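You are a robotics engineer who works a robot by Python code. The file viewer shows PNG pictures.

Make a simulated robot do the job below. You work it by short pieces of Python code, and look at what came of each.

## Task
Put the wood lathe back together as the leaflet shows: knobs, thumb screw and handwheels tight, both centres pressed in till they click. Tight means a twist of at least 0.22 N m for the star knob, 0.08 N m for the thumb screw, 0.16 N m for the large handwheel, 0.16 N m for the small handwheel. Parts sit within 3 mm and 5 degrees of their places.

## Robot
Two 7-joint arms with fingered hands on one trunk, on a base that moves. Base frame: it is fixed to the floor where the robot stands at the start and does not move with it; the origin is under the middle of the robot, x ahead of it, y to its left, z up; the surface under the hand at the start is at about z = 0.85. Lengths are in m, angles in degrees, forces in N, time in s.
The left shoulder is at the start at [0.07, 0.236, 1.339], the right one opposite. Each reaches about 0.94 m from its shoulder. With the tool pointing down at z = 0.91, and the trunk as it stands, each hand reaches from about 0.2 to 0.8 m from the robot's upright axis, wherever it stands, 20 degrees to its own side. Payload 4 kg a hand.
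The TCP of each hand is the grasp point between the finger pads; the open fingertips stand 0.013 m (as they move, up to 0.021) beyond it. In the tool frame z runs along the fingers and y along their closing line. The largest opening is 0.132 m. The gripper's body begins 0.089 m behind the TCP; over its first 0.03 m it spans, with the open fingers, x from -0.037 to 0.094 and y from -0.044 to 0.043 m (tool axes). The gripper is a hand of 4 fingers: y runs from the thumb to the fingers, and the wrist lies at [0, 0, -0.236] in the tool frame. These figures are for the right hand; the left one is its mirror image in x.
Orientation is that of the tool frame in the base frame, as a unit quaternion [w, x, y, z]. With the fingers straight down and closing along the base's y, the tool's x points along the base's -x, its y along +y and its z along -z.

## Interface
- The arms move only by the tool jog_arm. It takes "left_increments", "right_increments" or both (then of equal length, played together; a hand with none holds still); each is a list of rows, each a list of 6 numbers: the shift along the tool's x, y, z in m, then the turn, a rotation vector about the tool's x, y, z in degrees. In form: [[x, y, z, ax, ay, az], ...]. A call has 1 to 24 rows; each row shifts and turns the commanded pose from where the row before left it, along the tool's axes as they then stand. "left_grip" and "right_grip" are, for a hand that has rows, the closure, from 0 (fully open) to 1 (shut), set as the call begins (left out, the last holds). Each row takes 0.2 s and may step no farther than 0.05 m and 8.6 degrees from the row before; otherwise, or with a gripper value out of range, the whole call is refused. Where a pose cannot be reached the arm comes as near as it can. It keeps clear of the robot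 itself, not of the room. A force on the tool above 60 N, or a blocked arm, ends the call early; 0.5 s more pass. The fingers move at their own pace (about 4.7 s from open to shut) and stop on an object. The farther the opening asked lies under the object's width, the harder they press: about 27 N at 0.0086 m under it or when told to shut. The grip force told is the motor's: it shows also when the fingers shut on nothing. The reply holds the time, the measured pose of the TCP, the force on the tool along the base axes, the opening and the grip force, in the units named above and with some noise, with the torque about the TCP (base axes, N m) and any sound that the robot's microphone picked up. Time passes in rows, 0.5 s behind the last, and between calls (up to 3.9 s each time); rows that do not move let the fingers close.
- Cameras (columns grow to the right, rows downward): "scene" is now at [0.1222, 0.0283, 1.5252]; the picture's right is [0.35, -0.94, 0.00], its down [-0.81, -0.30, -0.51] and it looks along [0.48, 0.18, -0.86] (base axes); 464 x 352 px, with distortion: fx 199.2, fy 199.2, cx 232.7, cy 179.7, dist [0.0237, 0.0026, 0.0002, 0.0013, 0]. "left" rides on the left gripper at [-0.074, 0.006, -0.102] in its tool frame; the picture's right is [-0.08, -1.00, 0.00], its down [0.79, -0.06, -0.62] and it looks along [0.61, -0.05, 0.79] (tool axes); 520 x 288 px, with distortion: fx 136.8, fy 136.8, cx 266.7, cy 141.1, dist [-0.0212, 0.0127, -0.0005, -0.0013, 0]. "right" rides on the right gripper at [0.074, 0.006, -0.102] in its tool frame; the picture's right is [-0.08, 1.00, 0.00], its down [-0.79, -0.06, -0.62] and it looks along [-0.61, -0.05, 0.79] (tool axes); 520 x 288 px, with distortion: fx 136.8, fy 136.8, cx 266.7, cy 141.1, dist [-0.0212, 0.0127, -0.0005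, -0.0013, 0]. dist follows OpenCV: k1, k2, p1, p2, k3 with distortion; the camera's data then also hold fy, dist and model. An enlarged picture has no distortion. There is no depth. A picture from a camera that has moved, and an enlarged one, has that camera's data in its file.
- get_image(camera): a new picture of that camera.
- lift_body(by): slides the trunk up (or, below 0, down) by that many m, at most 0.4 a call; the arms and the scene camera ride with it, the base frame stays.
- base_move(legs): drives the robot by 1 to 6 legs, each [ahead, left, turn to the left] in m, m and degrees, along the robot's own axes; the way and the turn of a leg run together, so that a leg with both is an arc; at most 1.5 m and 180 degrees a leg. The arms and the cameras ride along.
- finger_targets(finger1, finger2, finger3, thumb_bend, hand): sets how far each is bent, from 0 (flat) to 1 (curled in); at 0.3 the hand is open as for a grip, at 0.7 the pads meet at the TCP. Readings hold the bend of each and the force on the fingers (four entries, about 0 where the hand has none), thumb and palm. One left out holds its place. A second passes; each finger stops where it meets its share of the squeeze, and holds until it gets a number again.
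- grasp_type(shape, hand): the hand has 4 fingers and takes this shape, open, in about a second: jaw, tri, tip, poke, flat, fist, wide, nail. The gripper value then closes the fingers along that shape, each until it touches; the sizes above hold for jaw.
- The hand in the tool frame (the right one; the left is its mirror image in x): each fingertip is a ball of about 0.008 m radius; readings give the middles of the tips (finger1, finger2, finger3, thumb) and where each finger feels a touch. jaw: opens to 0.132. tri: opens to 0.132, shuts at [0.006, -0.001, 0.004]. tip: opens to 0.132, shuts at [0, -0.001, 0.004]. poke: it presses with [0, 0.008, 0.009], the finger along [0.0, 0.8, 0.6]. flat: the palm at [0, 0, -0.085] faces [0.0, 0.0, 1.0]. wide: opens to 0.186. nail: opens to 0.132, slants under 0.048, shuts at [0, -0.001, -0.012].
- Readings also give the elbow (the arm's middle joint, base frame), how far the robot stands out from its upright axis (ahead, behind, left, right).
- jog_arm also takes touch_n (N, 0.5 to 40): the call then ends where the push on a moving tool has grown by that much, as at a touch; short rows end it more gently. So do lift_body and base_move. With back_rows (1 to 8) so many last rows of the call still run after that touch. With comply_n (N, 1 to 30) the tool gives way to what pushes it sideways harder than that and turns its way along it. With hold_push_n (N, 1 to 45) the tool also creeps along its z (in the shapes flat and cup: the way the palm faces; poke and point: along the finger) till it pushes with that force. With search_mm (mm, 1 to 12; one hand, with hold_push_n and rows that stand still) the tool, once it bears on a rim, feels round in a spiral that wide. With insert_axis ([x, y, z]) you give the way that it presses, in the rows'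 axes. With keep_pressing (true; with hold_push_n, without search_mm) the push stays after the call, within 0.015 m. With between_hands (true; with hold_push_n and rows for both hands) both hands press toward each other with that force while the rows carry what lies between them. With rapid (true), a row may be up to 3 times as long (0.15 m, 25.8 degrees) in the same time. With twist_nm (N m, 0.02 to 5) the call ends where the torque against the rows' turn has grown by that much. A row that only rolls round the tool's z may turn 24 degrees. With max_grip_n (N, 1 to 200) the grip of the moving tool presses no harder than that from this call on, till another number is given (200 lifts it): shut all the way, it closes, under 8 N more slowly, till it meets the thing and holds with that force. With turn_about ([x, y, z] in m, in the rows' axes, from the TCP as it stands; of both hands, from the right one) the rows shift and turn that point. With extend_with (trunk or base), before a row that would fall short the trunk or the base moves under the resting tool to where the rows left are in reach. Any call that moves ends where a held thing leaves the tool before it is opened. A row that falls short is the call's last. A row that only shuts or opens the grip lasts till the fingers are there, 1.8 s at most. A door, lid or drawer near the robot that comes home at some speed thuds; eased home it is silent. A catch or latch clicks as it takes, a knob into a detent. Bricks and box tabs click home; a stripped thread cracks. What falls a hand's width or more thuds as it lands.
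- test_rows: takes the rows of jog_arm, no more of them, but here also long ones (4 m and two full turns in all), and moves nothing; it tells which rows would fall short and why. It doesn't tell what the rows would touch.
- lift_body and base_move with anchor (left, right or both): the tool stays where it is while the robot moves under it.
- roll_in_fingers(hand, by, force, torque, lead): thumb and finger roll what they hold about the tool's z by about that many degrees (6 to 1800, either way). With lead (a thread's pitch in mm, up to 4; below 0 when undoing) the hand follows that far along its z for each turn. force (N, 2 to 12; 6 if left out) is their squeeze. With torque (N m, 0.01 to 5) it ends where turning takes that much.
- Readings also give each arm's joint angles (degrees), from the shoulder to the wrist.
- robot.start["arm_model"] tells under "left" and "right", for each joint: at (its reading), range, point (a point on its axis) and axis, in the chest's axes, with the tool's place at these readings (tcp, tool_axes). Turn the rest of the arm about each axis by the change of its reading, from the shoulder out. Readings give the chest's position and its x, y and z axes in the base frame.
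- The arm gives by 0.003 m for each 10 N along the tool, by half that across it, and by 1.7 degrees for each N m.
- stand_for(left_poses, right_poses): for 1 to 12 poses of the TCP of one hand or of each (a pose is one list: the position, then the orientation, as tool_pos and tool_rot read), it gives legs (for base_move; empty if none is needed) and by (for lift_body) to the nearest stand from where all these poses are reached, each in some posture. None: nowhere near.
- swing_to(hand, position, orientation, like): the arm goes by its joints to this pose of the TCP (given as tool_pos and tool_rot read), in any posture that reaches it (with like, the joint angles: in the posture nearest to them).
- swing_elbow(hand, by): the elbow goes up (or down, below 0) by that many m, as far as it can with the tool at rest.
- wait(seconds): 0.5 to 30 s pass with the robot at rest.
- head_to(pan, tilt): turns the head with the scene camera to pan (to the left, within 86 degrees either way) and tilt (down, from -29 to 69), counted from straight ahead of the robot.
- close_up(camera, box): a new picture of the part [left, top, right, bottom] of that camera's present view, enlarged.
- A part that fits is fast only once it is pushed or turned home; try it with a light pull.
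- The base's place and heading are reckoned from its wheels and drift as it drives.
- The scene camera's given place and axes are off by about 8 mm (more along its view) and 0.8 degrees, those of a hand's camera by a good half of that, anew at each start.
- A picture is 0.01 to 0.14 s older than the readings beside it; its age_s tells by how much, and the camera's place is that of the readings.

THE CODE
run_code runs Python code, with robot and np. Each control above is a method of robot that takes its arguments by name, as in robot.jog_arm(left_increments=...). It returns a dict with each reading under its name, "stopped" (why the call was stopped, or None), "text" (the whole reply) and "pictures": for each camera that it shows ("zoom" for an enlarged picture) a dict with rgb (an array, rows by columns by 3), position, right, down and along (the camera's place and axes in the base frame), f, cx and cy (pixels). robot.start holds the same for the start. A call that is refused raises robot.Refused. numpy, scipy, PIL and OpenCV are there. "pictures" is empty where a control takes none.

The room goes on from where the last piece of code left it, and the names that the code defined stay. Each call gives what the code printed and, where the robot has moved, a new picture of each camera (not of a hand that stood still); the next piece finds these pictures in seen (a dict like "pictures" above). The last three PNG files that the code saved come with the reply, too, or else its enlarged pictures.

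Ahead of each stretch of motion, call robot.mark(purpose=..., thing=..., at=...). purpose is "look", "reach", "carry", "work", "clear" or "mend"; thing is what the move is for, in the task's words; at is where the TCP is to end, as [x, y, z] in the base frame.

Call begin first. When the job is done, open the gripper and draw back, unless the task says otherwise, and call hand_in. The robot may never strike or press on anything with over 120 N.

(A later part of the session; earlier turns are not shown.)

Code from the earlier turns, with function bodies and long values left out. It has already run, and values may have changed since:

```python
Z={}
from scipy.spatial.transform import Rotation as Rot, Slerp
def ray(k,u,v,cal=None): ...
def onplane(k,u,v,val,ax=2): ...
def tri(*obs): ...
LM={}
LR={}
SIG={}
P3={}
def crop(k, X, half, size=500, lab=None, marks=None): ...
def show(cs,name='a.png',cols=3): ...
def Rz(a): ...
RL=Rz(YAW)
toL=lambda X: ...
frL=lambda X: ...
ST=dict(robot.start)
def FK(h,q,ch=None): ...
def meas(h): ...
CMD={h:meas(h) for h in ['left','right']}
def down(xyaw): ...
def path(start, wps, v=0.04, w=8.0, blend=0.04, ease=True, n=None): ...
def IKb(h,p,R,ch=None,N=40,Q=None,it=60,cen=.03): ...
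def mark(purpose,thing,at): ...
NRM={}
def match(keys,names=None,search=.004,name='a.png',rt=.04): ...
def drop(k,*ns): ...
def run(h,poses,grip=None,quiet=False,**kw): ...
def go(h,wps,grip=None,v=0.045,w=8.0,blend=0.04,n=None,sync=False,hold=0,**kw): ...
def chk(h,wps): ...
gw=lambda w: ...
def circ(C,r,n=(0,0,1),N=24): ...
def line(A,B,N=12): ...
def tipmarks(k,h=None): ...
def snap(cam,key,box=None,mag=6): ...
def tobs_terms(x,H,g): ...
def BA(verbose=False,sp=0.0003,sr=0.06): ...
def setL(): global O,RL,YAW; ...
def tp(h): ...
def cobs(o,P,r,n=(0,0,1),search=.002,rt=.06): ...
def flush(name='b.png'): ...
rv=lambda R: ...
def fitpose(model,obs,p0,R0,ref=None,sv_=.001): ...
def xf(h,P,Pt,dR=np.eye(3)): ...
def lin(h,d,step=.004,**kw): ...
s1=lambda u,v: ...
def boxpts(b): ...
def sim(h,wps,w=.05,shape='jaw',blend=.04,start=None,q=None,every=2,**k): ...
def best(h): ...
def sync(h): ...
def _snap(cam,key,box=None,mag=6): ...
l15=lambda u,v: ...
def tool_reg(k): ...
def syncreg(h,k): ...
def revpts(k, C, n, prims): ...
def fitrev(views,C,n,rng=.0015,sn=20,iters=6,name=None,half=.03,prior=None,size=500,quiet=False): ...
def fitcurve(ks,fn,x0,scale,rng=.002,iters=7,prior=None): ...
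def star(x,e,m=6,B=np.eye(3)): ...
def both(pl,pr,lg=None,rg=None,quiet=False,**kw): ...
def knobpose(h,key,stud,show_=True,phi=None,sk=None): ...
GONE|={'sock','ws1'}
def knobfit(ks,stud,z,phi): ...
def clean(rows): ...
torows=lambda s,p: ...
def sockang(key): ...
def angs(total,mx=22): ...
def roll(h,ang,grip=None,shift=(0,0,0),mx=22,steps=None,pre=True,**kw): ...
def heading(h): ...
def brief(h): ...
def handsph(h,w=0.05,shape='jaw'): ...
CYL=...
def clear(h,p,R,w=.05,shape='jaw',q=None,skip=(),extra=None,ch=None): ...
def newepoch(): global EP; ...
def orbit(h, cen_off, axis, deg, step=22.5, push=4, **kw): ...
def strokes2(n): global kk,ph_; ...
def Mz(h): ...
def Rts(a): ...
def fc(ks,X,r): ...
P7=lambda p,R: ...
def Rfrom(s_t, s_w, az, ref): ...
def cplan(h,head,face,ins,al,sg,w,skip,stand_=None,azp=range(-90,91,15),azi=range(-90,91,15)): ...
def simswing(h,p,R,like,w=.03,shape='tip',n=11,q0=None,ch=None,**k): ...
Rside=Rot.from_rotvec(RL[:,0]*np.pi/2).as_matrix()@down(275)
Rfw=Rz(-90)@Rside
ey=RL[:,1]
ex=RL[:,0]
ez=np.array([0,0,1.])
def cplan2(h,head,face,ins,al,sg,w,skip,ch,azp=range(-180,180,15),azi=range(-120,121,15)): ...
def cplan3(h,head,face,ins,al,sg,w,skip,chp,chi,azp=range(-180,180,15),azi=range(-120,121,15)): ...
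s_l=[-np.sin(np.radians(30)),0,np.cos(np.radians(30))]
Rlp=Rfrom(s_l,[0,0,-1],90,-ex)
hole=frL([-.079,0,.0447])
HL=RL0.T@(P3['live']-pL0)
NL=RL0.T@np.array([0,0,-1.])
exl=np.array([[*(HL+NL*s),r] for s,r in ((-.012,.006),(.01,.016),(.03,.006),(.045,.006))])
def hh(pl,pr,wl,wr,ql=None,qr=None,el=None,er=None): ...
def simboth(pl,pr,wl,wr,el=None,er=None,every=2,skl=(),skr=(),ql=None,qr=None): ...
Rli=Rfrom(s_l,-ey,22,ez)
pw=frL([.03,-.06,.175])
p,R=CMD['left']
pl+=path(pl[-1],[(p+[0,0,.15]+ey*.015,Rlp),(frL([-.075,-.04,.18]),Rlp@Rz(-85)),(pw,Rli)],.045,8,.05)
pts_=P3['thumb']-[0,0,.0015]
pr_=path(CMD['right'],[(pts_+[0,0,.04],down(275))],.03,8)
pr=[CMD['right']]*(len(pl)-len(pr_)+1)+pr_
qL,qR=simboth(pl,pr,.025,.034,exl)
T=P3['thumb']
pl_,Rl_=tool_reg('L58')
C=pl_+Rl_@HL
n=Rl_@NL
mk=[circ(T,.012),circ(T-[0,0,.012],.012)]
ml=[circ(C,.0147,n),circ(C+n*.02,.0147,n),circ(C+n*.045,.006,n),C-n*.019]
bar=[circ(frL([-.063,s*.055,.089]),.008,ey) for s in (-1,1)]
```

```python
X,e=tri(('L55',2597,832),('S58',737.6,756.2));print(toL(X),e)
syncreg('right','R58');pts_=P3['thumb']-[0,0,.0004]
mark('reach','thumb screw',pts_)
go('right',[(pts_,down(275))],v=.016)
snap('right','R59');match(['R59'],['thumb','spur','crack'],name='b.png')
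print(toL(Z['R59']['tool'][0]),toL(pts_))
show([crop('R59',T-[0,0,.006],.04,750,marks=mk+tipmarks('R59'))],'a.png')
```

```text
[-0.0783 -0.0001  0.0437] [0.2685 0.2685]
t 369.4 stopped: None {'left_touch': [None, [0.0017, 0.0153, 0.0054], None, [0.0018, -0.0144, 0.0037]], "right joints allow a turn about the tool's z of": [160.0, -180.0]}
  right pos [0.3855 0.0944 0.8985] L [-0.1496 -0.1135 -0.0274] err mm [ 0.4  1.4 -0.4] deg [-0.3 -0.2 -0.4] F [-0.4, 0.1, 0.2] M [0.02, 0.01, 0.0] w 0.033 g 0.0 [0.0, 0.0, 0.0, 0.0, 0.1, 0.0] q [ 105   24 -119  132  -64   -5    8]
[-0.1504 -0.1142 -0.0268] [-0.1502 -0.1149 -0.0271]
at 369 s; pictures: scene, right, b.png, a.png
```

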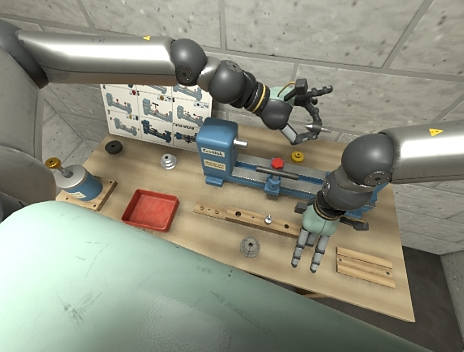

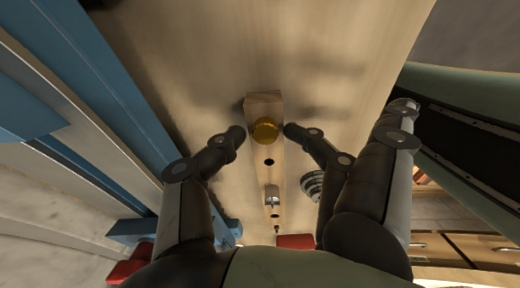

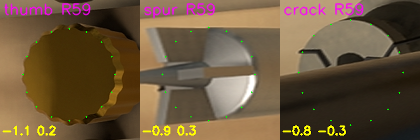

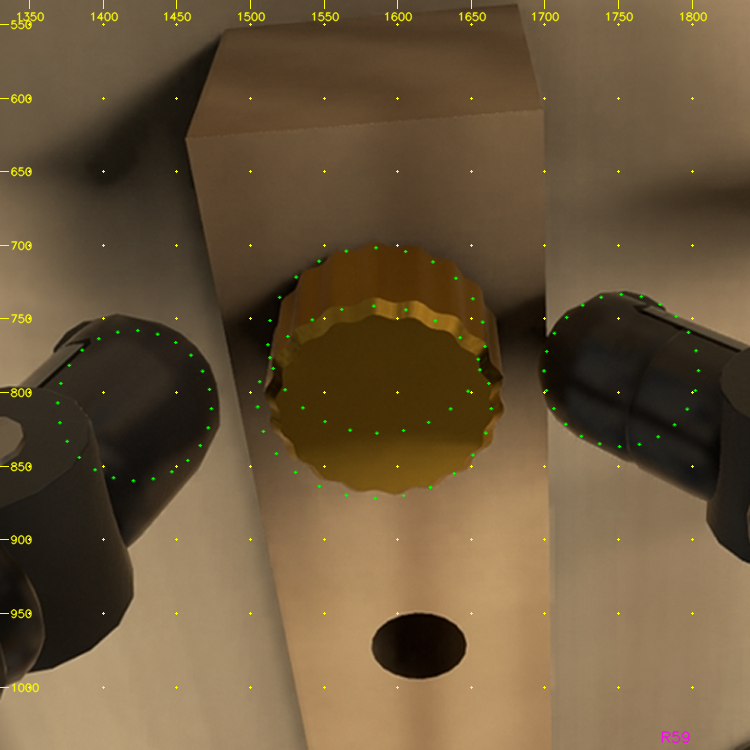

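```python
drop('R59','spur','crack')
p,R=CMD['right']
run('right',[(p-ey*.0008-ez*.0003,R)]*3,grip=1,max_grip_n=14)
snap('right','R60',[200,70,330,190]);snap('left','L60',[330,90,440,200])
show([crop('R60',T-[0,0,.006],.03,600,marks=mk+tipmarks('R60')),crop('L60',T-[0,0,.006],.03,600,marks=mk)],'a.png')
CYL.pop('thumb',None);GONE.add('thumb') if isinstance(GONE,set) else GONE.append('thumb')
hole=frL([-.0788,.0001,.0442])
ext=np.array([[0,0,.005,.012],[0,0,.025,.004]])
pre=hole-ex*.045
p,R=best('right')
print((RL.T@Rside).round(2),(RL.T@Rfw).round(2))
for Wm in ([(frL([-.15,-.12,.07]),Rside),(frL([-.135,-.05,.07]),Rfw),(pre+[0,0,.012],Rts(-110))],):
    W=[(p+[0,0,.04],R)]+Wm+[(pre,Rts(-70))]
    chk('right',W)
    ps=path((p,R),W,.045,8,.03)
    ql,qr=simboth([meas('left')],ps,.025,.02,exl,ext,every=2);print(qr.round())
```

```text
t 371.3 stopped: None {'left_mean force': [-0.24, -0.01, -1.33], 'left_touch': [None, [0.0017, 0.0151, 0.0055], None, [0.0014, -0.0143, 0.0034]], 'right_mean force': [-0.16, 0.07, -0.19], 'right_touch': [None, [-0.0013, 0.0117, 0.0039], None, [-0.0015, -0.0124, 0.0026]], "right joints allow a turn about the tool's z of": [160.0, -180.0]}
  right pos [0.3851 0.0921 0.8996] L [-0.1502 -0.1158 -0.0263] err mm [-0.1 -0.1  1. ] deg [-0.3 -0.2 -0.4] F [-0.5, -1.3, -0.2] M [0.01, 0.02, 0.0] w 0.0195 g 14.0 [0.1, 12.9, 0.1, 0.1, 12.9, 0.0] q [ 105   24 -120  132  -64   -5    8]
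[[-0.01 -1.   -0.  ]
 [-0.   -0.    1.  ]
 [-1.    0.01 -0.  ]] [[-0.   -0.    1.  ]
 [ 0.01  1.    0.  ]
 [-1.    0.01 -0.  ]]
every row is in reach
0 [ 0.029 -0.059  0.176] 21 ('head', (73, 13)) | [-0.15  -0.115 -0.006] 11 ('rack', (6, 75)) hh 103
2 [ 0.029 -0.059  0.176] 22 ('head', (73, 13)) | [-0.15  -0.116  0.007] 7 ('rack', (21, 75)) hh 118
4 [ 0.029 -0.059  0.176] 23 ('head', (73, 13)) | [-0.15  -0.116  0.023] 7 ('rack', (38, 75)) hh 136
6 [ 0.029 -0.059  0.176] 24 ('head', (73, 13)) | [-0.15  -0.118  0.04 ] 9 ('rack', (60, 75)) hh 147
8 [ 0.029 -0.059  0.176] 24 ('head', (73, 13)) | [-0.15  -0.118  0.051] 14 ('knobB', (74, 70)) hh 150
10 [ 0.029 -0.059  0.176] 24 ('head', (73, 13)) | [-0.149 -0.115  0.059] 21 ('table', (68, 11)) hh 153
12 [ 0.029 -0.059  0.176] 24 ('head', (73, 13)) | [-0.148 -0.111  0.064] 27 ('table', (44, 11)) hh 154
14 [ 0.029 -0.059  0.176] 24 ('head', (73, 13)) | [-0.147 -0.104  0.068] 18 ('table', (48, 11)) hh 151
16 [ 0.029 -0.059  0.176] 24 ('head', (73, 13)) | [-0.145 -0.094  0.07 ] 10 ('rack', (47, 11)) hh 144
18 [ 0.029 -0.059  0.176] 24 ('head', (73, 13)) | [-0.142 -0.083  0.07 ] 5 ('rack', (47, 11)) hh 137
20 [ 0.029 -0.059  0.176] 24 ('head', (73, 13)) | [-0.139 -0.07   0.07 ] 3 ('rest', (45, 75)) hh 131
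22 [ 0.029 -0.059  0.176] 24 ('head', (73, 13)) | [-0.137 -0.058  0.069] 6 ('rest', (41, 75)) hh 127
24 [ 0.029 -0.059  0.176] 24 ('head', (73, 13)) | [-0.134 -0.046  0.068] 11 ('crack', (27, 11)) hh 121
26 [ 0.029 -0.059  0.176] 24 ('head', (73, 13)) | [-0.132 -0.035  0.066] 12 ('crack', (19, 11)) hh 110
28 [ 0.029 -0.059  0.176] 24 ('head', (73, 13)) | [-0.129 -0.023  0.063] 14 ('sock', (28, 75)) hh 100
30 [ 0.029 -0.059  0.176] 24 ('head', (73, 13)) | [-0.126 -0.012  0.059] 16 ('sock', (20, 75)) hh 92
32 [ 0.029 -0.059  0.176] 24 ('head', (73, 13)) | [-0.125 -0.004  0.055] 18 ('spur', (13, 70)) hh 86
34 [ 0.029 -0.059  0.176] 24 ('head', (73, 13)) | [-0.124 -0.     0.052] 19 ('spur', (5, 70)) hh 85
36 [ 0.029 -0.059  0.176] 24 ('head', (73, 13)) | [-0.124  0.     0.047] 20 ('spur', (7, 70)) hh 90
38 [ 0.029 -0.059  0.176] 24 ('head', (73, 13)) | [-0.124  0.     0.044] 20 ('spur', (11, 69)) hh 88
[-30.   9. -62. 123.  51.  11.  -2.]
at 371 s; pictures: scene, right, a.png
```

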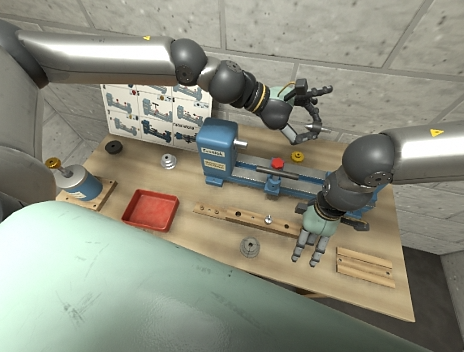

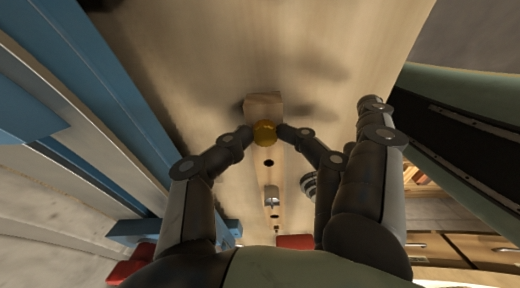

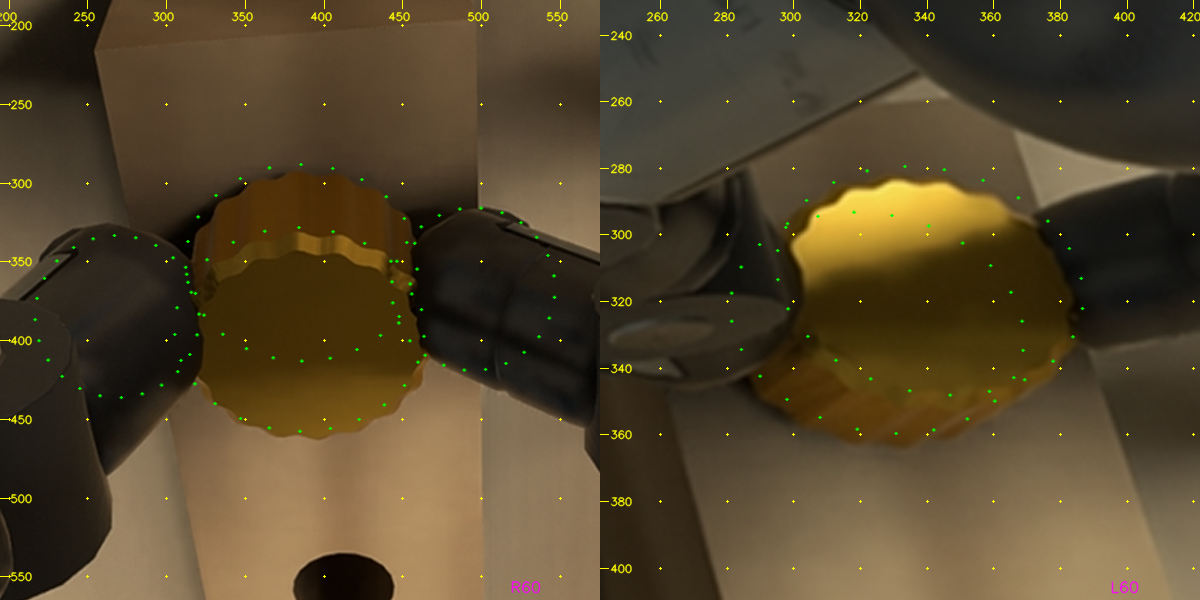

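```python
snap('scene','S60',mag=2);print(onplane('S60',1310/3*2,765/3*2,0),onplane('S60',1385/3*2,990/3*2,0))
sync('right');p,R=CMD['right']
pre=hole-ex*.047
W=[(p+[0,0,.042],R),(frL([-.15,-.12,.072]),Rside),(frL([-.135,-.05,.072]),Rfw),(pre+[0,0,.022],Rts(-82)),(pre,Rts(-68))]
chk('right',W)
ps=[(p+[0,0,z],R) for z in (.004,.012,.024)];ps+=path(ps[-1],W,.04,8.3,.02)
ql,qr=simboth([meas('left')],ps,.025,.02,exl,ext,every=3)
print(min(clear('right',*a,.02,'tip',extra=ext)[0][1][0] for a in ps[4:]),len(ps))
```

```text
[ 0.8888 -0.9935 -0.    ] [ 0.4748 -1.0705  0.    ]
every row is in reach
0 [ 0.029 -0.059  0.176] 21 ('head', (73, 13)) | [-0.15  -0.115 -0.023] 12 ('rack', (-4, 75)) hh 99
3 [ 0.029 -0.059  0.176] 23 ('head', (73, 13)) | [-0.15  -0.115  0.008] 10 ('rack', (20, 75)) hh 101
6 [ 0.029 -0.059  0.176] 24 ('head', (73, 13)) | [-0.15  -0.117  0.028] 6 ('rack', (43, 75)) hh 132
9 [ 0.029 -0.059  0.176] 24 ('head', (73, 13)) | [-0.15  -0.118  0.047] 11 ('rack', (68, 75)) hh 147
12 [ 0.029 -0.059  0.176] 24 ('head', (73, 13)) | [-0.15  -0.118  0.062] 20 ('table', (72, 11)) hh 152
15 [ 0.029 -0.059  0.176] 24 ('head', (73, 13)) | [-0.148 -0.11   0.07 ] 22 ('table', (50, 11)) hh 152
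18 [ 0.029 -0.059  0.176] 24 ('head', (73, 13)) | [-0.144 -0.094  0.072] 9 ('rack', (48, 11)) hh 142
21 [ 0.029 -0.059  0.176] 24 ('head', (73, 13)) | [-0.14  -0.074  0.072] 3 ('rest', (47, 75)) hh 131
24 [ 0.029 -0.059  0.176] 24 ('head', (73, 13)) | [-0.137 -0.058  0.072] 7 ('rest', (40, 75)) hh 125
27 [ 0.029 -0.059  0.176] 24 ('head', (73, 13)) | [-0.134 -0.043  0.071] 11 ('crack', (24, 11)) hh 108
30 [ 0.029 -0.059  0.176] 24 ('head', (73, 13)) | [-0.131 -0.028  0.069] 13 ('sock', (33, 75)) hh 93
33 [ 0.029 -0.059  0.176] 24 ('head', (73, 13)) | [-0.128 -0.013  0.067] 15 ('sock', (24, 75)) hh 84
36 [ 0.029 -0.059  0.176] 24 ('head', (73, 13)) | [-0.126 -0.001  0.06 ] 17 ('spur', (15, 70)) hh 85
39 [ 0.029 -0.059  0.176] 24 ('head', (73, 13)) | [-0.126  0.     0.044] 20 ('spur', (13, 69)) hh 90
13 40
at 371 s; pictures: scene, 1881_zoom.png, 1882_zoom.png, 1883_zoom.png
```

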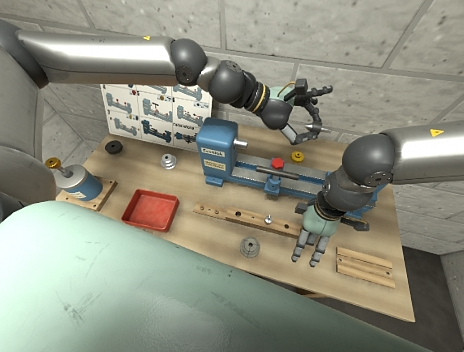

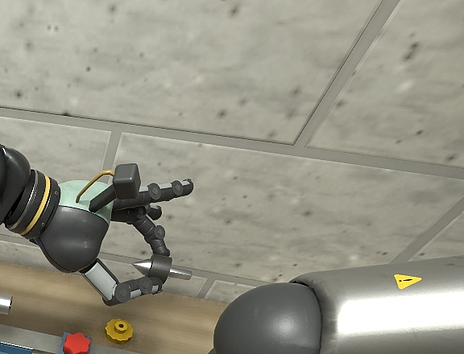

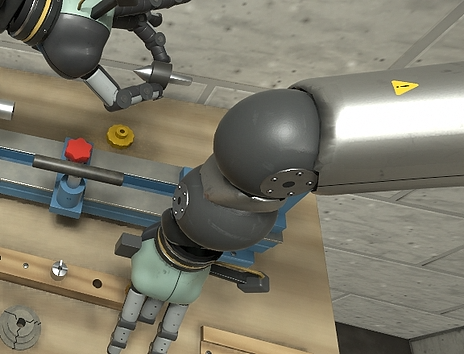

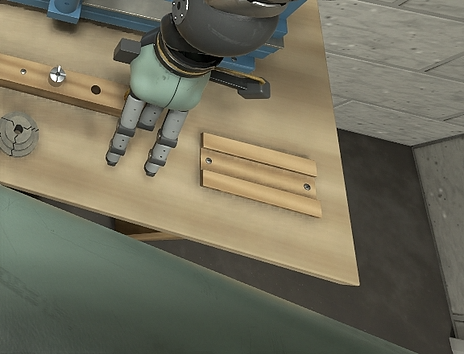

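```python
mark('carry','thumb screw',hole-ex*.018)
r=run('right',ps[:24])
p,R=meas('right')
if not r['stopped'] and np.linalg.norm(p-CMD['right'][0])<.007 and np.degrees(Rot.from_matrix(R@CMD['right'][1].T).magnitude())<2:
    sync('right');run('right',path(CMD['right'],W[3:],.04,8.3,.02))
snap('right','R61');snap('scene','S61',[150,60,420,290]);snap('left','L61',[300,100,520,288])
show([crop(k,hole-ex*.02,.045,500,marks=[circ(hole,.003,ex)]) for k in ('R61','S61','L61')],'a.png')
```

```text
t 376.6 stopped: None {'left_touch': [None, [0.001, 0.0154, 0.0052], None, [0.0012, -0.0143, 0.0028]], 'right_touch': [None, [-0.0015, 0.0116, 0.0046], None, [-0.002, -0.0121, 0.0026]], "right joints allow a turn about the tool's z of": [260.0, -70.0]}
  right pos [0.3921 0.1437 0.9981] L [-0.1385 -0.0651  0.0722] err mm [-0.5 -2.   0.3] deg [-0.1  0.5  0. ] F [-0.5, 0.4, -1.0] M [0.0, 0.0, 0.05] w 0.0195 g 13.8 [0.1, 12.9, 0.1, 0.1, 13.1, 0.0] q [  10   41 -104  139   80   -3  -96]
t 380.0 stopped: None {'left_touch': [None, [0.0008, 0.016, 0.0058], None, [0.0008, -0.0144, 0.0033]], 'right_touch': [None, [-0.0005, 0.0124, 0.0057], None, [-0.002, -0.0121, 0.0033]], "right joints allow a turn about the tool's z of": [170.0, -180.0]}
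  right pos [0.3991 0.2117 0.9704] L [-0.1253  0.002   0.0445] err mm [0.4 1.9 0.3] deg [ 0.3 -0.2 -0.2] F [0.7, -0.1, -0.5] M [0.02, -0.01, -0.04] w 0.0195 g 13.7 [0.0, 12.6, 0.0, 0.0, 13.0, 0.0] q [-19  14 -74 122  66   8   4]
at 380 s; pictures: scene, right, a.png
```

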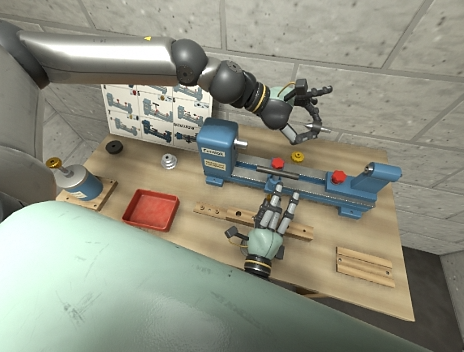

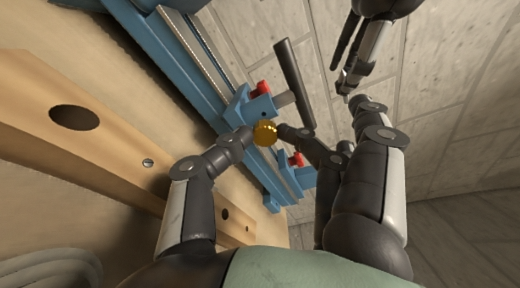

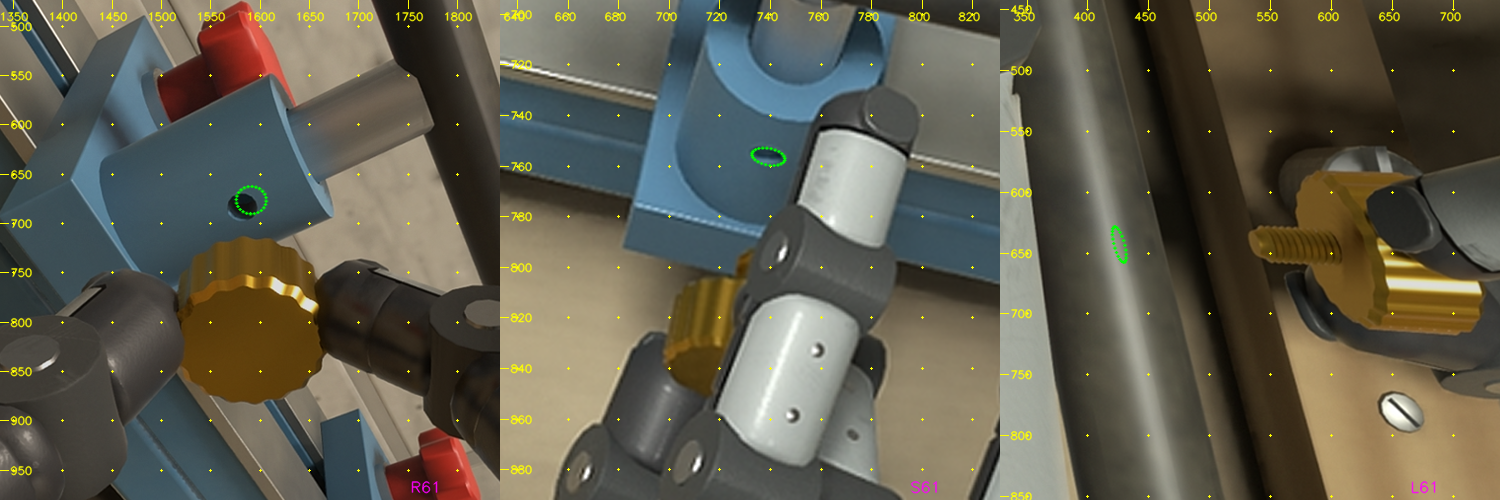

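```python
P3['hole']=hole.copy();LR['hole']=.003;NRM['hole']=-ex;LM['hole']={'L55':np.array([2597.,832.]),'S58':np.array([737.6,756.2])};SIG['hole','L55']=2.;SIG['hole','S58']=.6
snap('left','L61')
match(['S61','R61','L61'],['scrA','scrB','scrC','scrD','scrE','crack','pulley','quill2','nose','yhub','hole'],name='a.png')
```

```text
at 380 s; pictures: a.png
```

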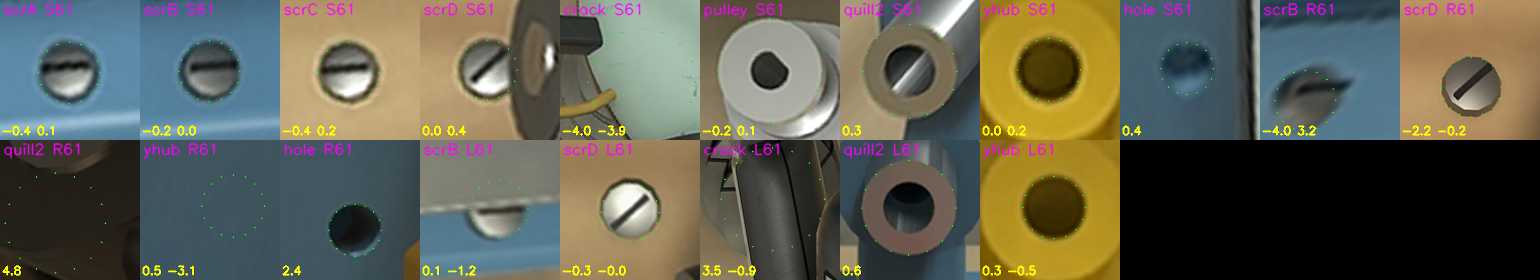

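```python
drop('S61','crack');drop('R61','quill2','yhub');drop('L61','crack','scrB');Z['R61']['sp']=.0006;Z['R61']['sr']=.15;BA(['hole','scrD'])
hole=P3['hole'].copy();pr_,Rr_=tool_reg('R61');print('tcp',toL(pr_),Rr_[:,2]@RL)
C=pr_+Rr_@[-.0014,0,0];n=Rr_[:,2]
def mks(C,n): return [circ(C,.012,n),circ(C+n*.012,.012,n),circ(C+n*.012,.003,n,12),circ(C+n*.026,.003,n,12)]
show([crop(k,C+n*.012,.022,750,marks=mks(C,n)) for k in ('R61','L61')],'a.png')
```

```text
scene [5.4 2.2 2.3] [ 0.33 -0.38  0.09] +- [0.4 0.4 0.3] [0.04 0.03 0.03]
left [ 2.9 -0.8  0.5] [-0.15 -0.26  0.32] +- [0.2 0.2 0.2] [0.04 0.03 0.03]
right [2.  1.1 1.4] [ 0.16  0.05 -0.13] +- [0.2 0.2 0.2] [0.04 0.04 0.04]
ET {0: array([ 0.97,  2.  , -0.07]), 1: array([ 0.13, -0.37, -0.03])}
scrD [0.3711 0.2425 0.8848] L [-0.1503  0.0352 -0.0411] [0.2 0.2 0.4] {'S58': 0.0, 'L58': 0.7, 'S61': 0.4, 'R61': 1.1, 'L61': 1.4}
hole [0.446  0.214  0.9695] L [-0.0784 -0.      0.0436] [0.3 0.2 0.3] {'L55': 1.2, 'S58': 0.4, 'S61': 0.4, 'R61': 0.2}
cost 253 738 {'R58': (0.58, 0.095), 'R59': (0.68, 0.059), 'R61': (1.24, 0.214), 'S61': (0.12, 0.009), 'L61': (0.32, 0.026)}
tcp [-0.1246  0.0006  0.0454] [ 1.     -0.0009  0.0061]
at 380 s; pictures: a.png
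```

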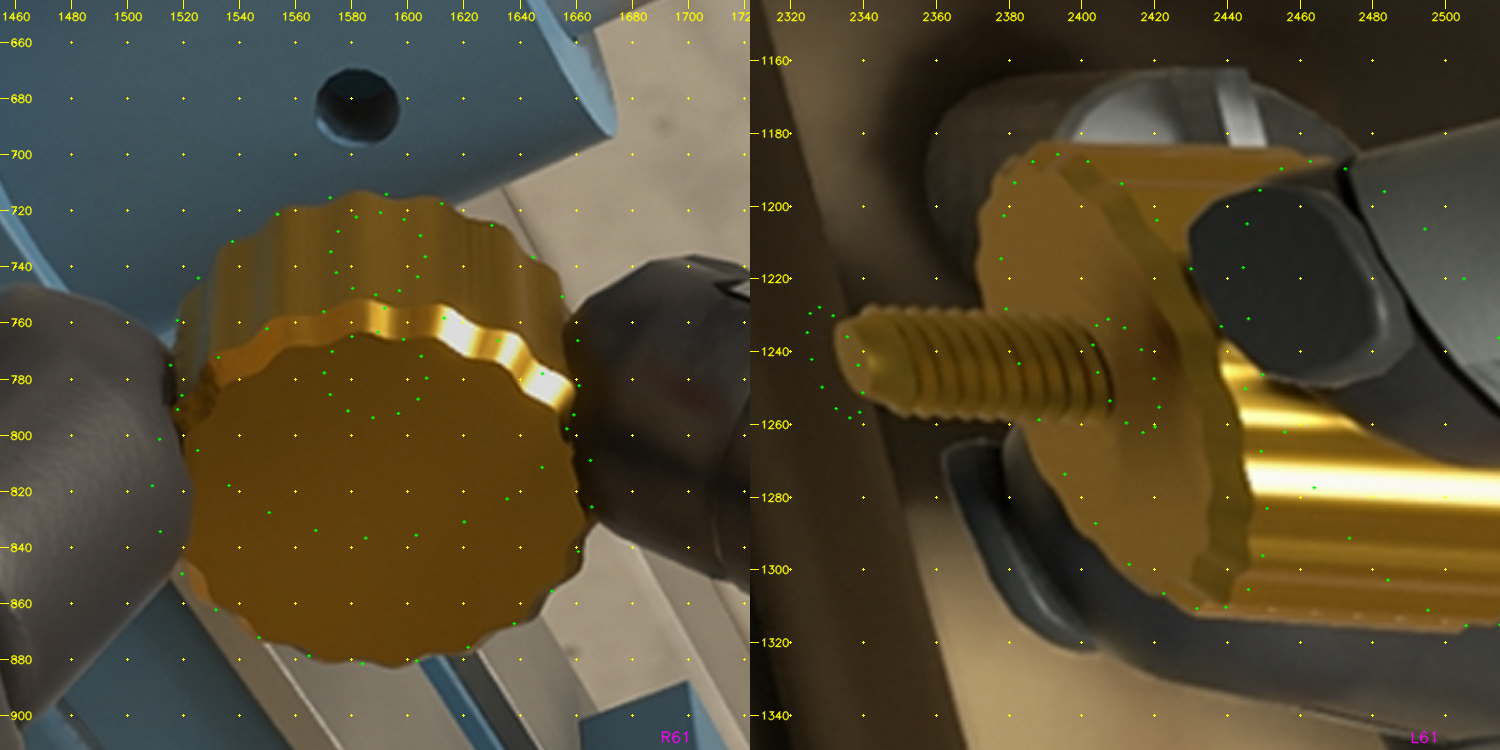

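```python
V={'R61':[('c',0,.0109,1),('c',.001,.0117,1),('c',.013,.0117,1),('c',.0003,.0112,-1)],'L61':[('c',.014,.0109),('l',.002,.012,.0119),('l',.017,.022,.0027),('c',.014,.0027,1)]}
Ct,nt=fitrev(V,C-n*.0003,n,rng=.001,sn=4,name='a.png',half=.026,size=750)
print('in hand',Rr_.T@(Ct-pr_),Rr_.T@nt)
tipobs=('L61',2340.5,1243.5);t_,d_=ray(*tipobs)
A=np.c_[nt,-d_];s=np.linalg.lstsq(A,t_-Ct,rcond=None)[0];print('len',s[0],'miss',(Ct+nt*s[0]-t_-d_*s[1])@RL*1000)
print('tip',toL(Ct+nt*s[0]),'hole',toL(hole))
```

```text
fitrev L [-0.1248 -0.001   0.045 ] nL [ 1.    -0.006 -0.001] rms 0.42 [41, 89]
in hand [-0.0016  0.0002 -0.0002] [-0.0079 -0.0048  1.    ]
len 0.024680364146253863 miss [-0.0028 -0.4389 -0.0137]
tip [-0.1001 -0.0011  0.0449] hole [-0.0784 -0.      0.0436]
at 380 s; pictures: a.png
```

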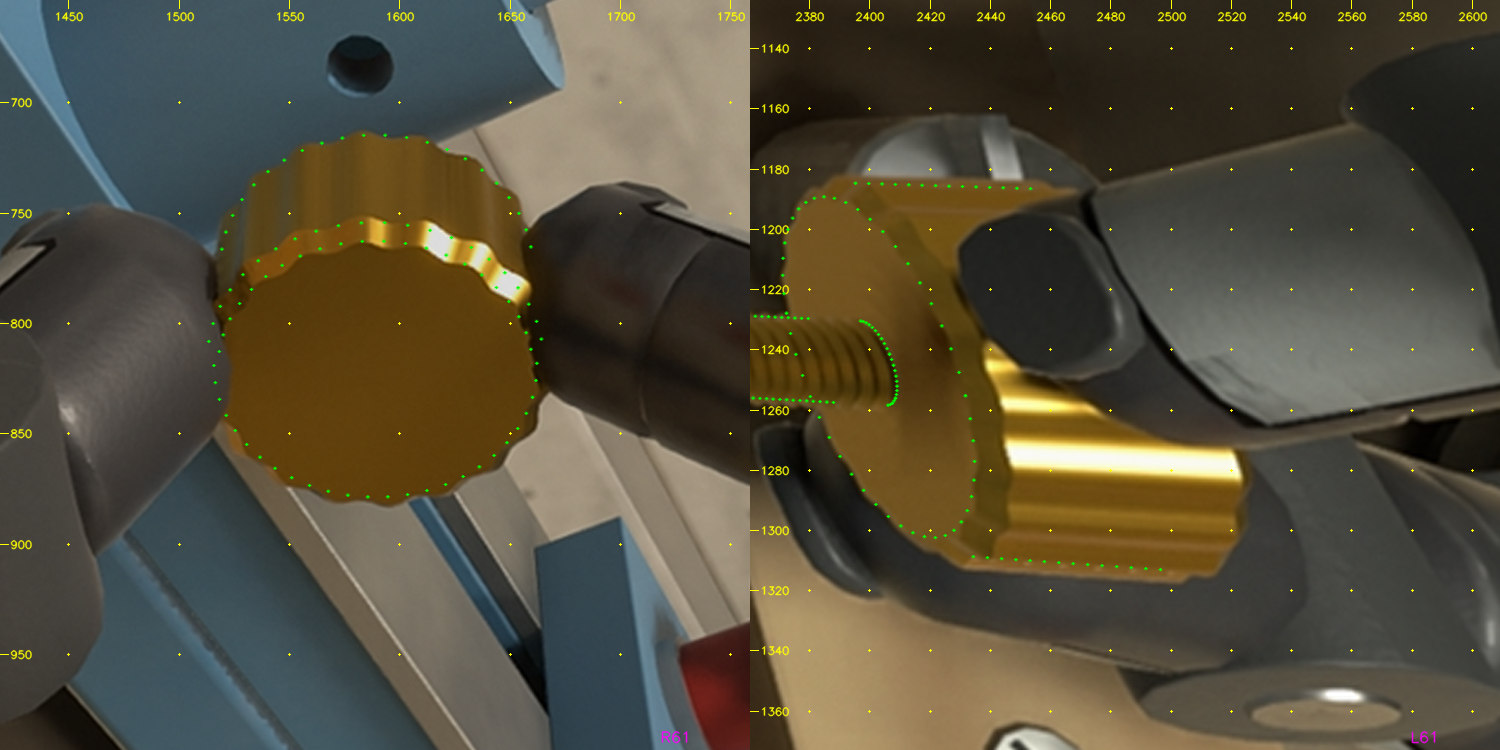

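```python
HT=Rr_.T@(Ct-pr_);NT=Rr_.T@nt
d=hole-ex*.002-(Ct+nt*.0247+ey*.0002)
tgt=pr_+d
lin('right',d,step=.007)
snap('right','R62');snap('left','L62');Z['R62']['sp']=.0006;Z['R62']['sr']=.15
match(['R62','L62'],['scrB','scrD','quill2','yhub'],name='b.png');drop('R62','quill2','yhub');drop('L62','scrB');BA()
pr_,Rr_=tool_reg('R62');print(toL(pr_),toL(tgt))
V={'R62':V['R61'],'L62':[('c',.014,.0109,1),('l',.002,.012,.0119)]}
Ct,nt=fitrev(V,pr_+Rr_@HT,Rr_@NT,rng=.001,sn=1)
show([crop(k,Ct+nt*.012,.035,750,marks=mks(Ct,nt)+[circ(hole,.003,ex),circ(P3['sock2'],.016)]) for k in ('R62','L62')],'a.png')
print('tip',toL(Ct+nt*.0247),'hole',toL(hole))
```

```text
t 381.1 stopped: None {'left_touch': [None, [0.0011, 0.0168, 0.0059], None, [0.0016, -0.0146, 0.003]], 'right_touch': [None, [-0.002, 0.0116, 0.0051], None, [-0.002, -0.0118, 0.0027]], "right joints allow a turn about the tool's z of": [170.0, -180.0]}
  right pos [0.419  0.2135 0.9703] L [-0.1053  0.002   0.0444] err mm [0.7 1.  1.5] deg [ 0.2 -0.3 -0. ] F [-0.5, 0.8, -0.1] M [0.01, 0.02, -0.04] w 0.0195 g 14.0 [0.1, 12.6, 0.0, 0.0, 13.1, 0.1] q [-16  13 -73 121  65   5   4]
scene [5.4 2.2 2.4] [ 0.32 -0.37  0.1 ] +- [0.4 0.4 0.3] [0.04 0.03 0.03]
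left [ 2.9 -0.8  0.6] [-0.16 -0.26  0.32] +- [0.2 0.2 0.2] [0.04 0.03 0.03]
right [2.  1.  1.5] [ 0.16  0.05 -0.12] +- [0.2 0.2 0.2] [0.04 0.04 0.04]
ET {0: array([ 0.97,  1.95, -0.07]), 1: array([ 0.13, -0.41, -0.03])}
cost 262 748 {'R61': (1.14, 0.199), 'S61': (0.12, 0.011), 'L61': (0.3, 0.026), 'R62': (1.16, 0.192), 'L62': (0.27, 0.031)}
[-0.1048  0.0012  0.0443] [-0.1049  0.0015  0.044 ]
fitrev L [-0.1046 -0.0005  0.0438] nL [ 1.    -0.003 -0.004] rms 0.42 [38, 38]
tip [-0.0799 -0.0006  0.0437] hole [-0.0784 -0.      0.0436]
at 381 s; pictures: scene, right, b.png, a.png
```

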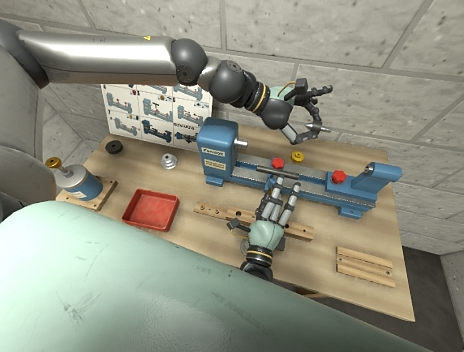

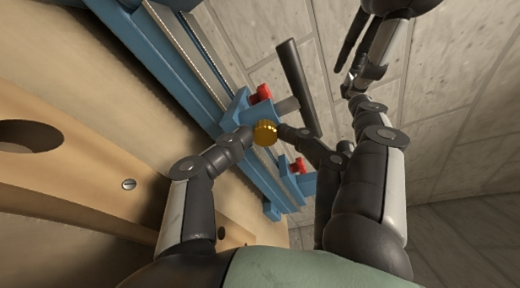

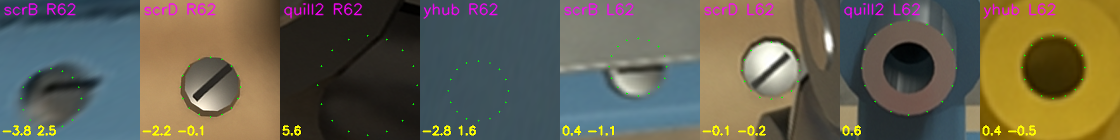

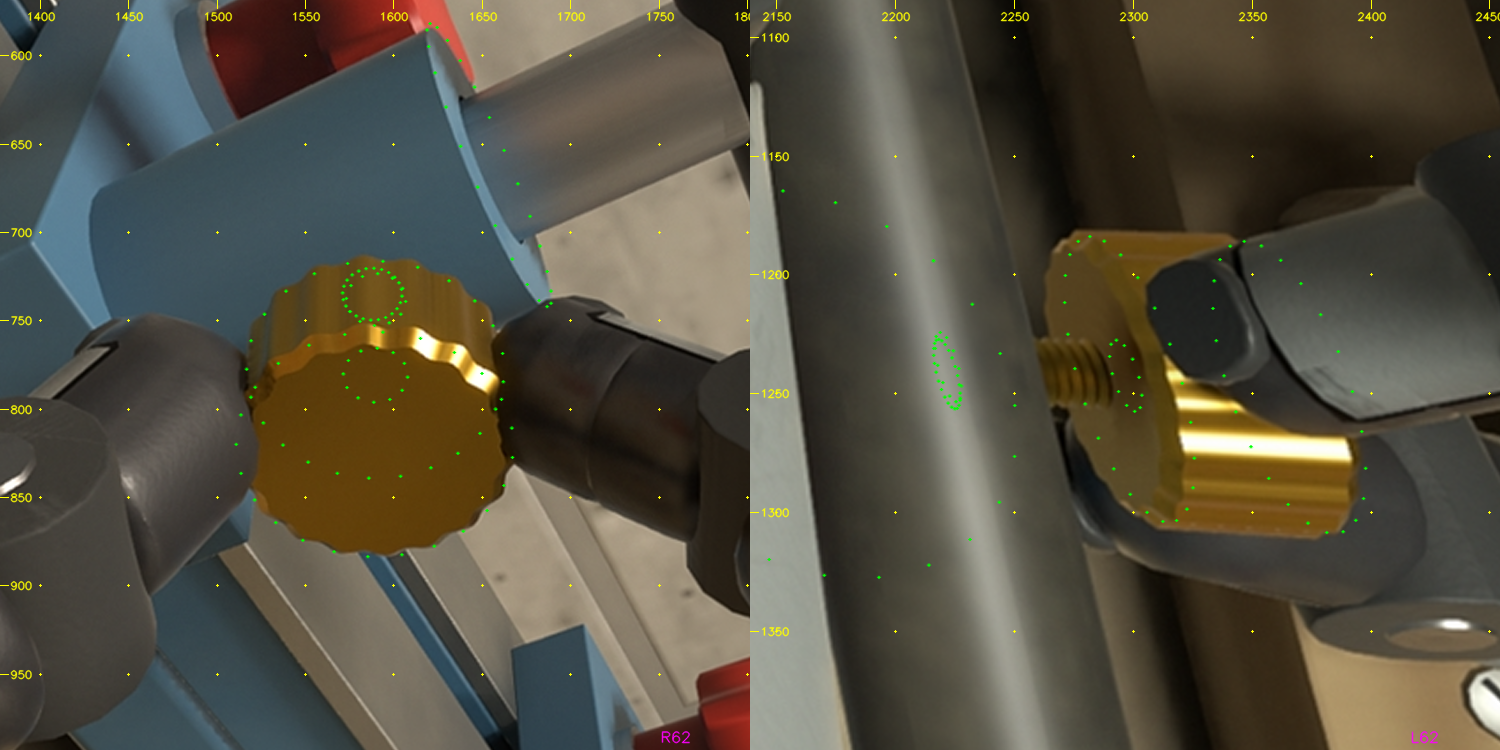

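```python
mark('work','thumb screw',hole-ex*.018)
p,R=CMD['right'];pc0=p+ey*.0004;Rc0=R
run('right',[(pc0+ex*.0012*i,R) for i in range(1,9)],touch_n=3.5)
brief('right')
def regR(k):
    snap('right',k,[60,40,380,260]);Z[k]['sp']=.0006;Z[k]['sr']=.15
    match([k],['scrD'],name='b.png');return k
regR('R63');snap('left','L63',[330,150,460,260]);Z['L63']['d']=Z['L62']['d'].copy();match(['L63'],['scrD'],name='b.png');BA()
pr_,Rr_=tool_reg('R63');print(toL(pr_),toL(pc0))
Ct,nt=fitrev({'R63':V['R62'],'L63':V['L62']},pr_+Rr_@HT,Rr_@NT,rng=.001,sn=2)
show([crop(k,Ct+nt*.012,.035,750,marks=mks(Ct,nt)+[circ(hole,.003,ex),circ(P3['sock2'],.016)]) for k in ('R63','L63')],'a.png')
print('tip',toL(Ct+nt*.0247),'hole',toL(hole))
```

```text
t 383.0 stopped: stopped in row 7 (right hand): the force on the tool changed by as much as was asked; the commanded pose now lies on the row's line, as far along as the tool got {'left_touch': [None, [0.001, 0.0168, 0.0062], None, [0.0004, -0.0138, 0.0022]], 'right_touch': [None, [-0.0009, 0.0119, 0.005], None, [-0.0011, -0.0117, 0.0031]], "right joints allow a turn about the tool's z of": [170.0, -180.0], 'stopped in row 7 (right hand)': "the force on the tool changed by as much as was asked; the commanded pose now lies on the row's line, as far along as the tool got"}
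  right pos [0.4228 0.2158 0.9705] L [-0.1013  0.0039  0.0446] err mm [-5.   2.   1.7] deg [ 0.2 -0.3 -0. ] F [-1.9, 0.0, -2.7] M [-0.02, 0.02, 0.02] w 0.0197 g 14.1 [0.1, 13.3, 0.0, 0.0, 15.0, 0.0] q [-16  12 -72 121  65   4   4]
  hd 95.4 L [-0.1013  0.0039  0.0446] F [-0.9 -2.6 -1.9] Mz -0.018 w 0.0197 [0.1, 13.3, 0.0, 0.0, 15.0, 0.0] j7 4.4 | stopped in row 7 (right hand): the force on the tool changed by as much as was asked; the commanded pose now lies on the row's line, as far along as the tool got [] [None, [-0.0009, 0.0119, 0.005], None, [-0.0011, -0.0117, 0.0031]]
scene [5.3 2.2 2.4] [ 0.32 -0.37  0.09] +- [0.4 0.4 0.3] [0.04 0.03 0.03]
left [ 2.9 -0.9  0.6] [-0.16 -0.26  0.33] +- [0.2 0.2 0.2] [0.04 0.03 0.03]
right [2.  1.  1.6] [ 0.17  0.05 -0.13] +- [0.2 0.2 0.2] [0.04 0.04 0.04]
ET {0: array([ 0.91,  1.96, -0.07]), 1: array([ 0.09, -0.38, -0.03])}
cost 274 752 {'L61': (0.34, 0.032), 'R62': (1.02, 0.178), 'L62': (0.31, 0.037), 'R63': (1.58, 0.232), 'L63': (0.11, 0.028)}
[-0.1003  0.0029  0.0451] [-0.1061  0.0014  0.0429]
fitrev L [-0.1012  0.0017  0.0445] nL [ 1.    -0.019 -0.004] rms 0.43 [43, 24]
tip [-0.0765  0.0013  0.0444] hole [-0.0784 -0.      0.0436]
at 383 s; pictures: scene, right, b.png, a.png
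```

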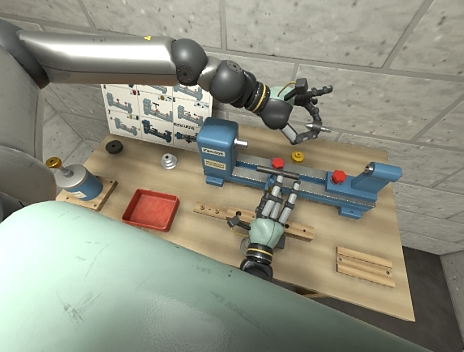

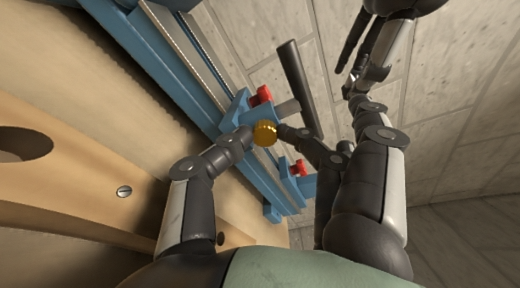

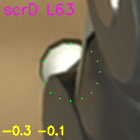

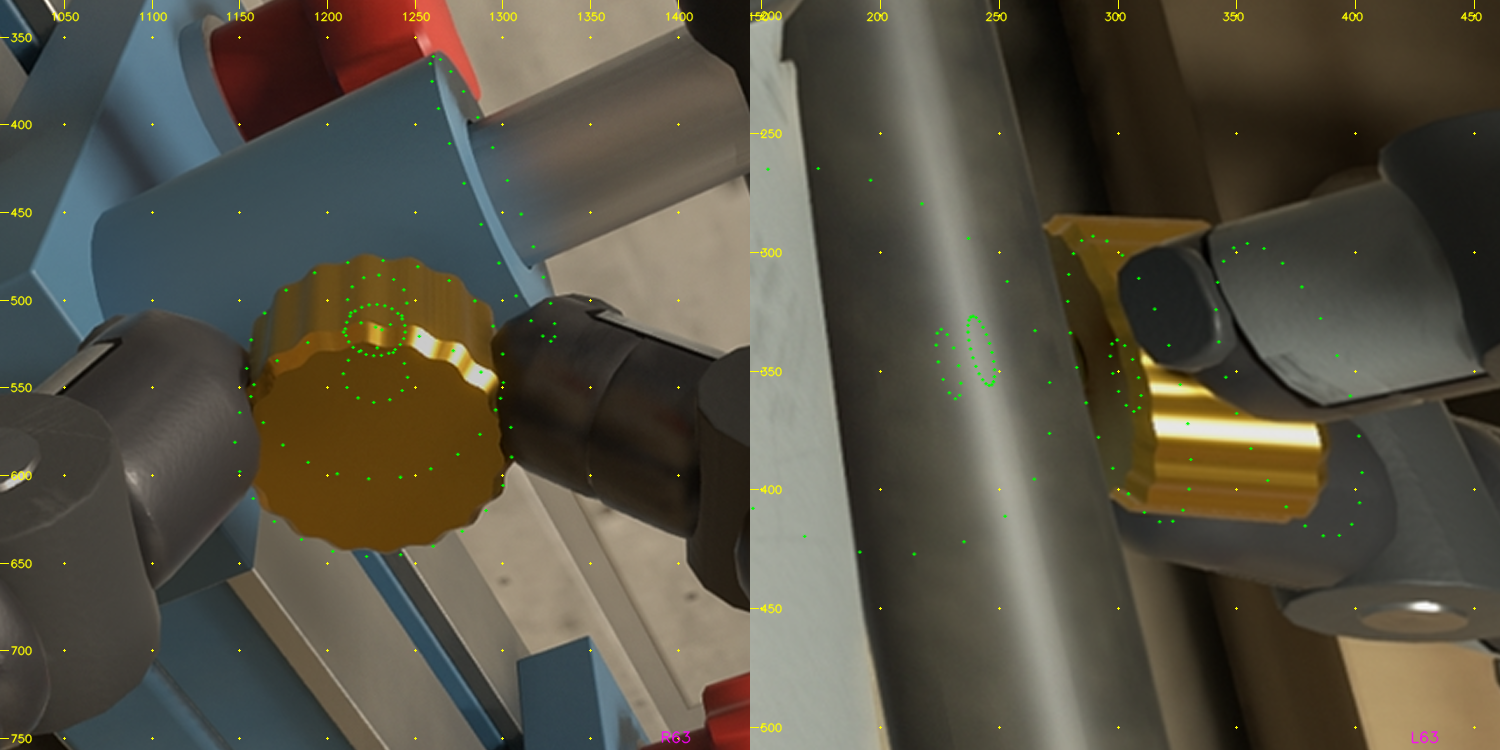

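```python
drop('L63','scrD');snap('left','L63');snap('right','R63');Z['R63']['sp']=.0006;Z['R63']['sr']=.15;snap('scene','S63',[150,60,420,290])
match(['L63'],['quill2','yhub'],name='b.png');match(['R63'],['scrD','scrB'],name='b.png');match(['S63'],['scrA','scrB','scrC','pulley','quill2','yhub'],name='b.png');BA()
pr_,Rr_=tool_reg('R63');print(toL(pr_),Rr_[:,2]@RL)
for k in ('R61','R62','R63'):
    a,b=tool_reg(k);C_,n_=fitrev({k:V['R62']},a+b@HT,b@NT,rng=.001,sn=5,quiet=True,prior=lambda C,n:[((C-a)@b[:,2]-HT[2])/.0001]);print(k,b.T@(C_-a),b.T@n_)
Ct,nt=fitrev({'R63':V['R62'],'L63':[('l',.002,.012,.012),('c',.014,.0109,1)]},pr_+Rr_@HT+ey*.0005,Rr_@NT,rng=.0015,sn=5)
def mks(C,n): return [circ(C+n*.001,.012,n),circ(C+n*.013,.012,n),circ(C+n*.014,.0027,n,12),circ(C+n*.0247,.002,n,12)]
show([crop(k,Ct+nt*.012,.035,500,marks=mks(Ct,nt)+[circ(hole,.003,ex),circ(P3['sock2'],.016)]) for k in ('R63','L63','S63')]+[crop(k,Ct+nt*.012,.035,500,marks=[circ(hole,.003,ex),circ(P3['sock2'],.016)]) for k in ('R62','L62','S61')],'a.png')
print('tip',toL(Ct+nt*.0247),'hole',toL(hole))
```

```text
scene [5.3 2.2 2.4] [ 0.32 -0.37  0.1 ] +- [0.4 0.4 0.3] [0.04 0.03 0.03]
left [ 2.9 -0.8  0.6] [-0.16 -0.26  0.33] +- [0.2 0.2 0.2] [0.04 0.03 0.03]
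right [2.  1.  1.5] [ 0.17  0.05 -0.12] +- [0.2 0.2 0.2] [0.04 0.04 0.04]
ET {0: array([ 0.91,  1.98, -0.07]), 1: array([ 0.09, -0.38, -0.03])}
cost 278 768 {'R62': (1.04, 0.186), 'L62': (0.28, 0.033), 'R63': (1.71, 0.121), 'L63': (0.21, 0.046), 'S63': (0.08, 0.01)}
[-0.1002  0.0029  0.0447] [ 1.     -0.0002  0.0052]
R61 [-0.0016  0.0004 -0.0002] [-0.0258  0.0013  0.9997]
R62 [-0.0016  0.0002 -0.0002] [-0.0204 -0.0256  0.9995]
R63 [-0.0018 -0.0001 -0.0002] [-0.0253 -0.0158  0.9996]
fitrev L [-0.1018  0.002   0.0444] nL [ 1.    -0.025 -0.017] rms 0.45 [49, 21]
tip [-0.0771  0.0014  0.0439] hole [-0.0784 -0.      0.0436]
at 383 s; pictures: b.png, a.png
```

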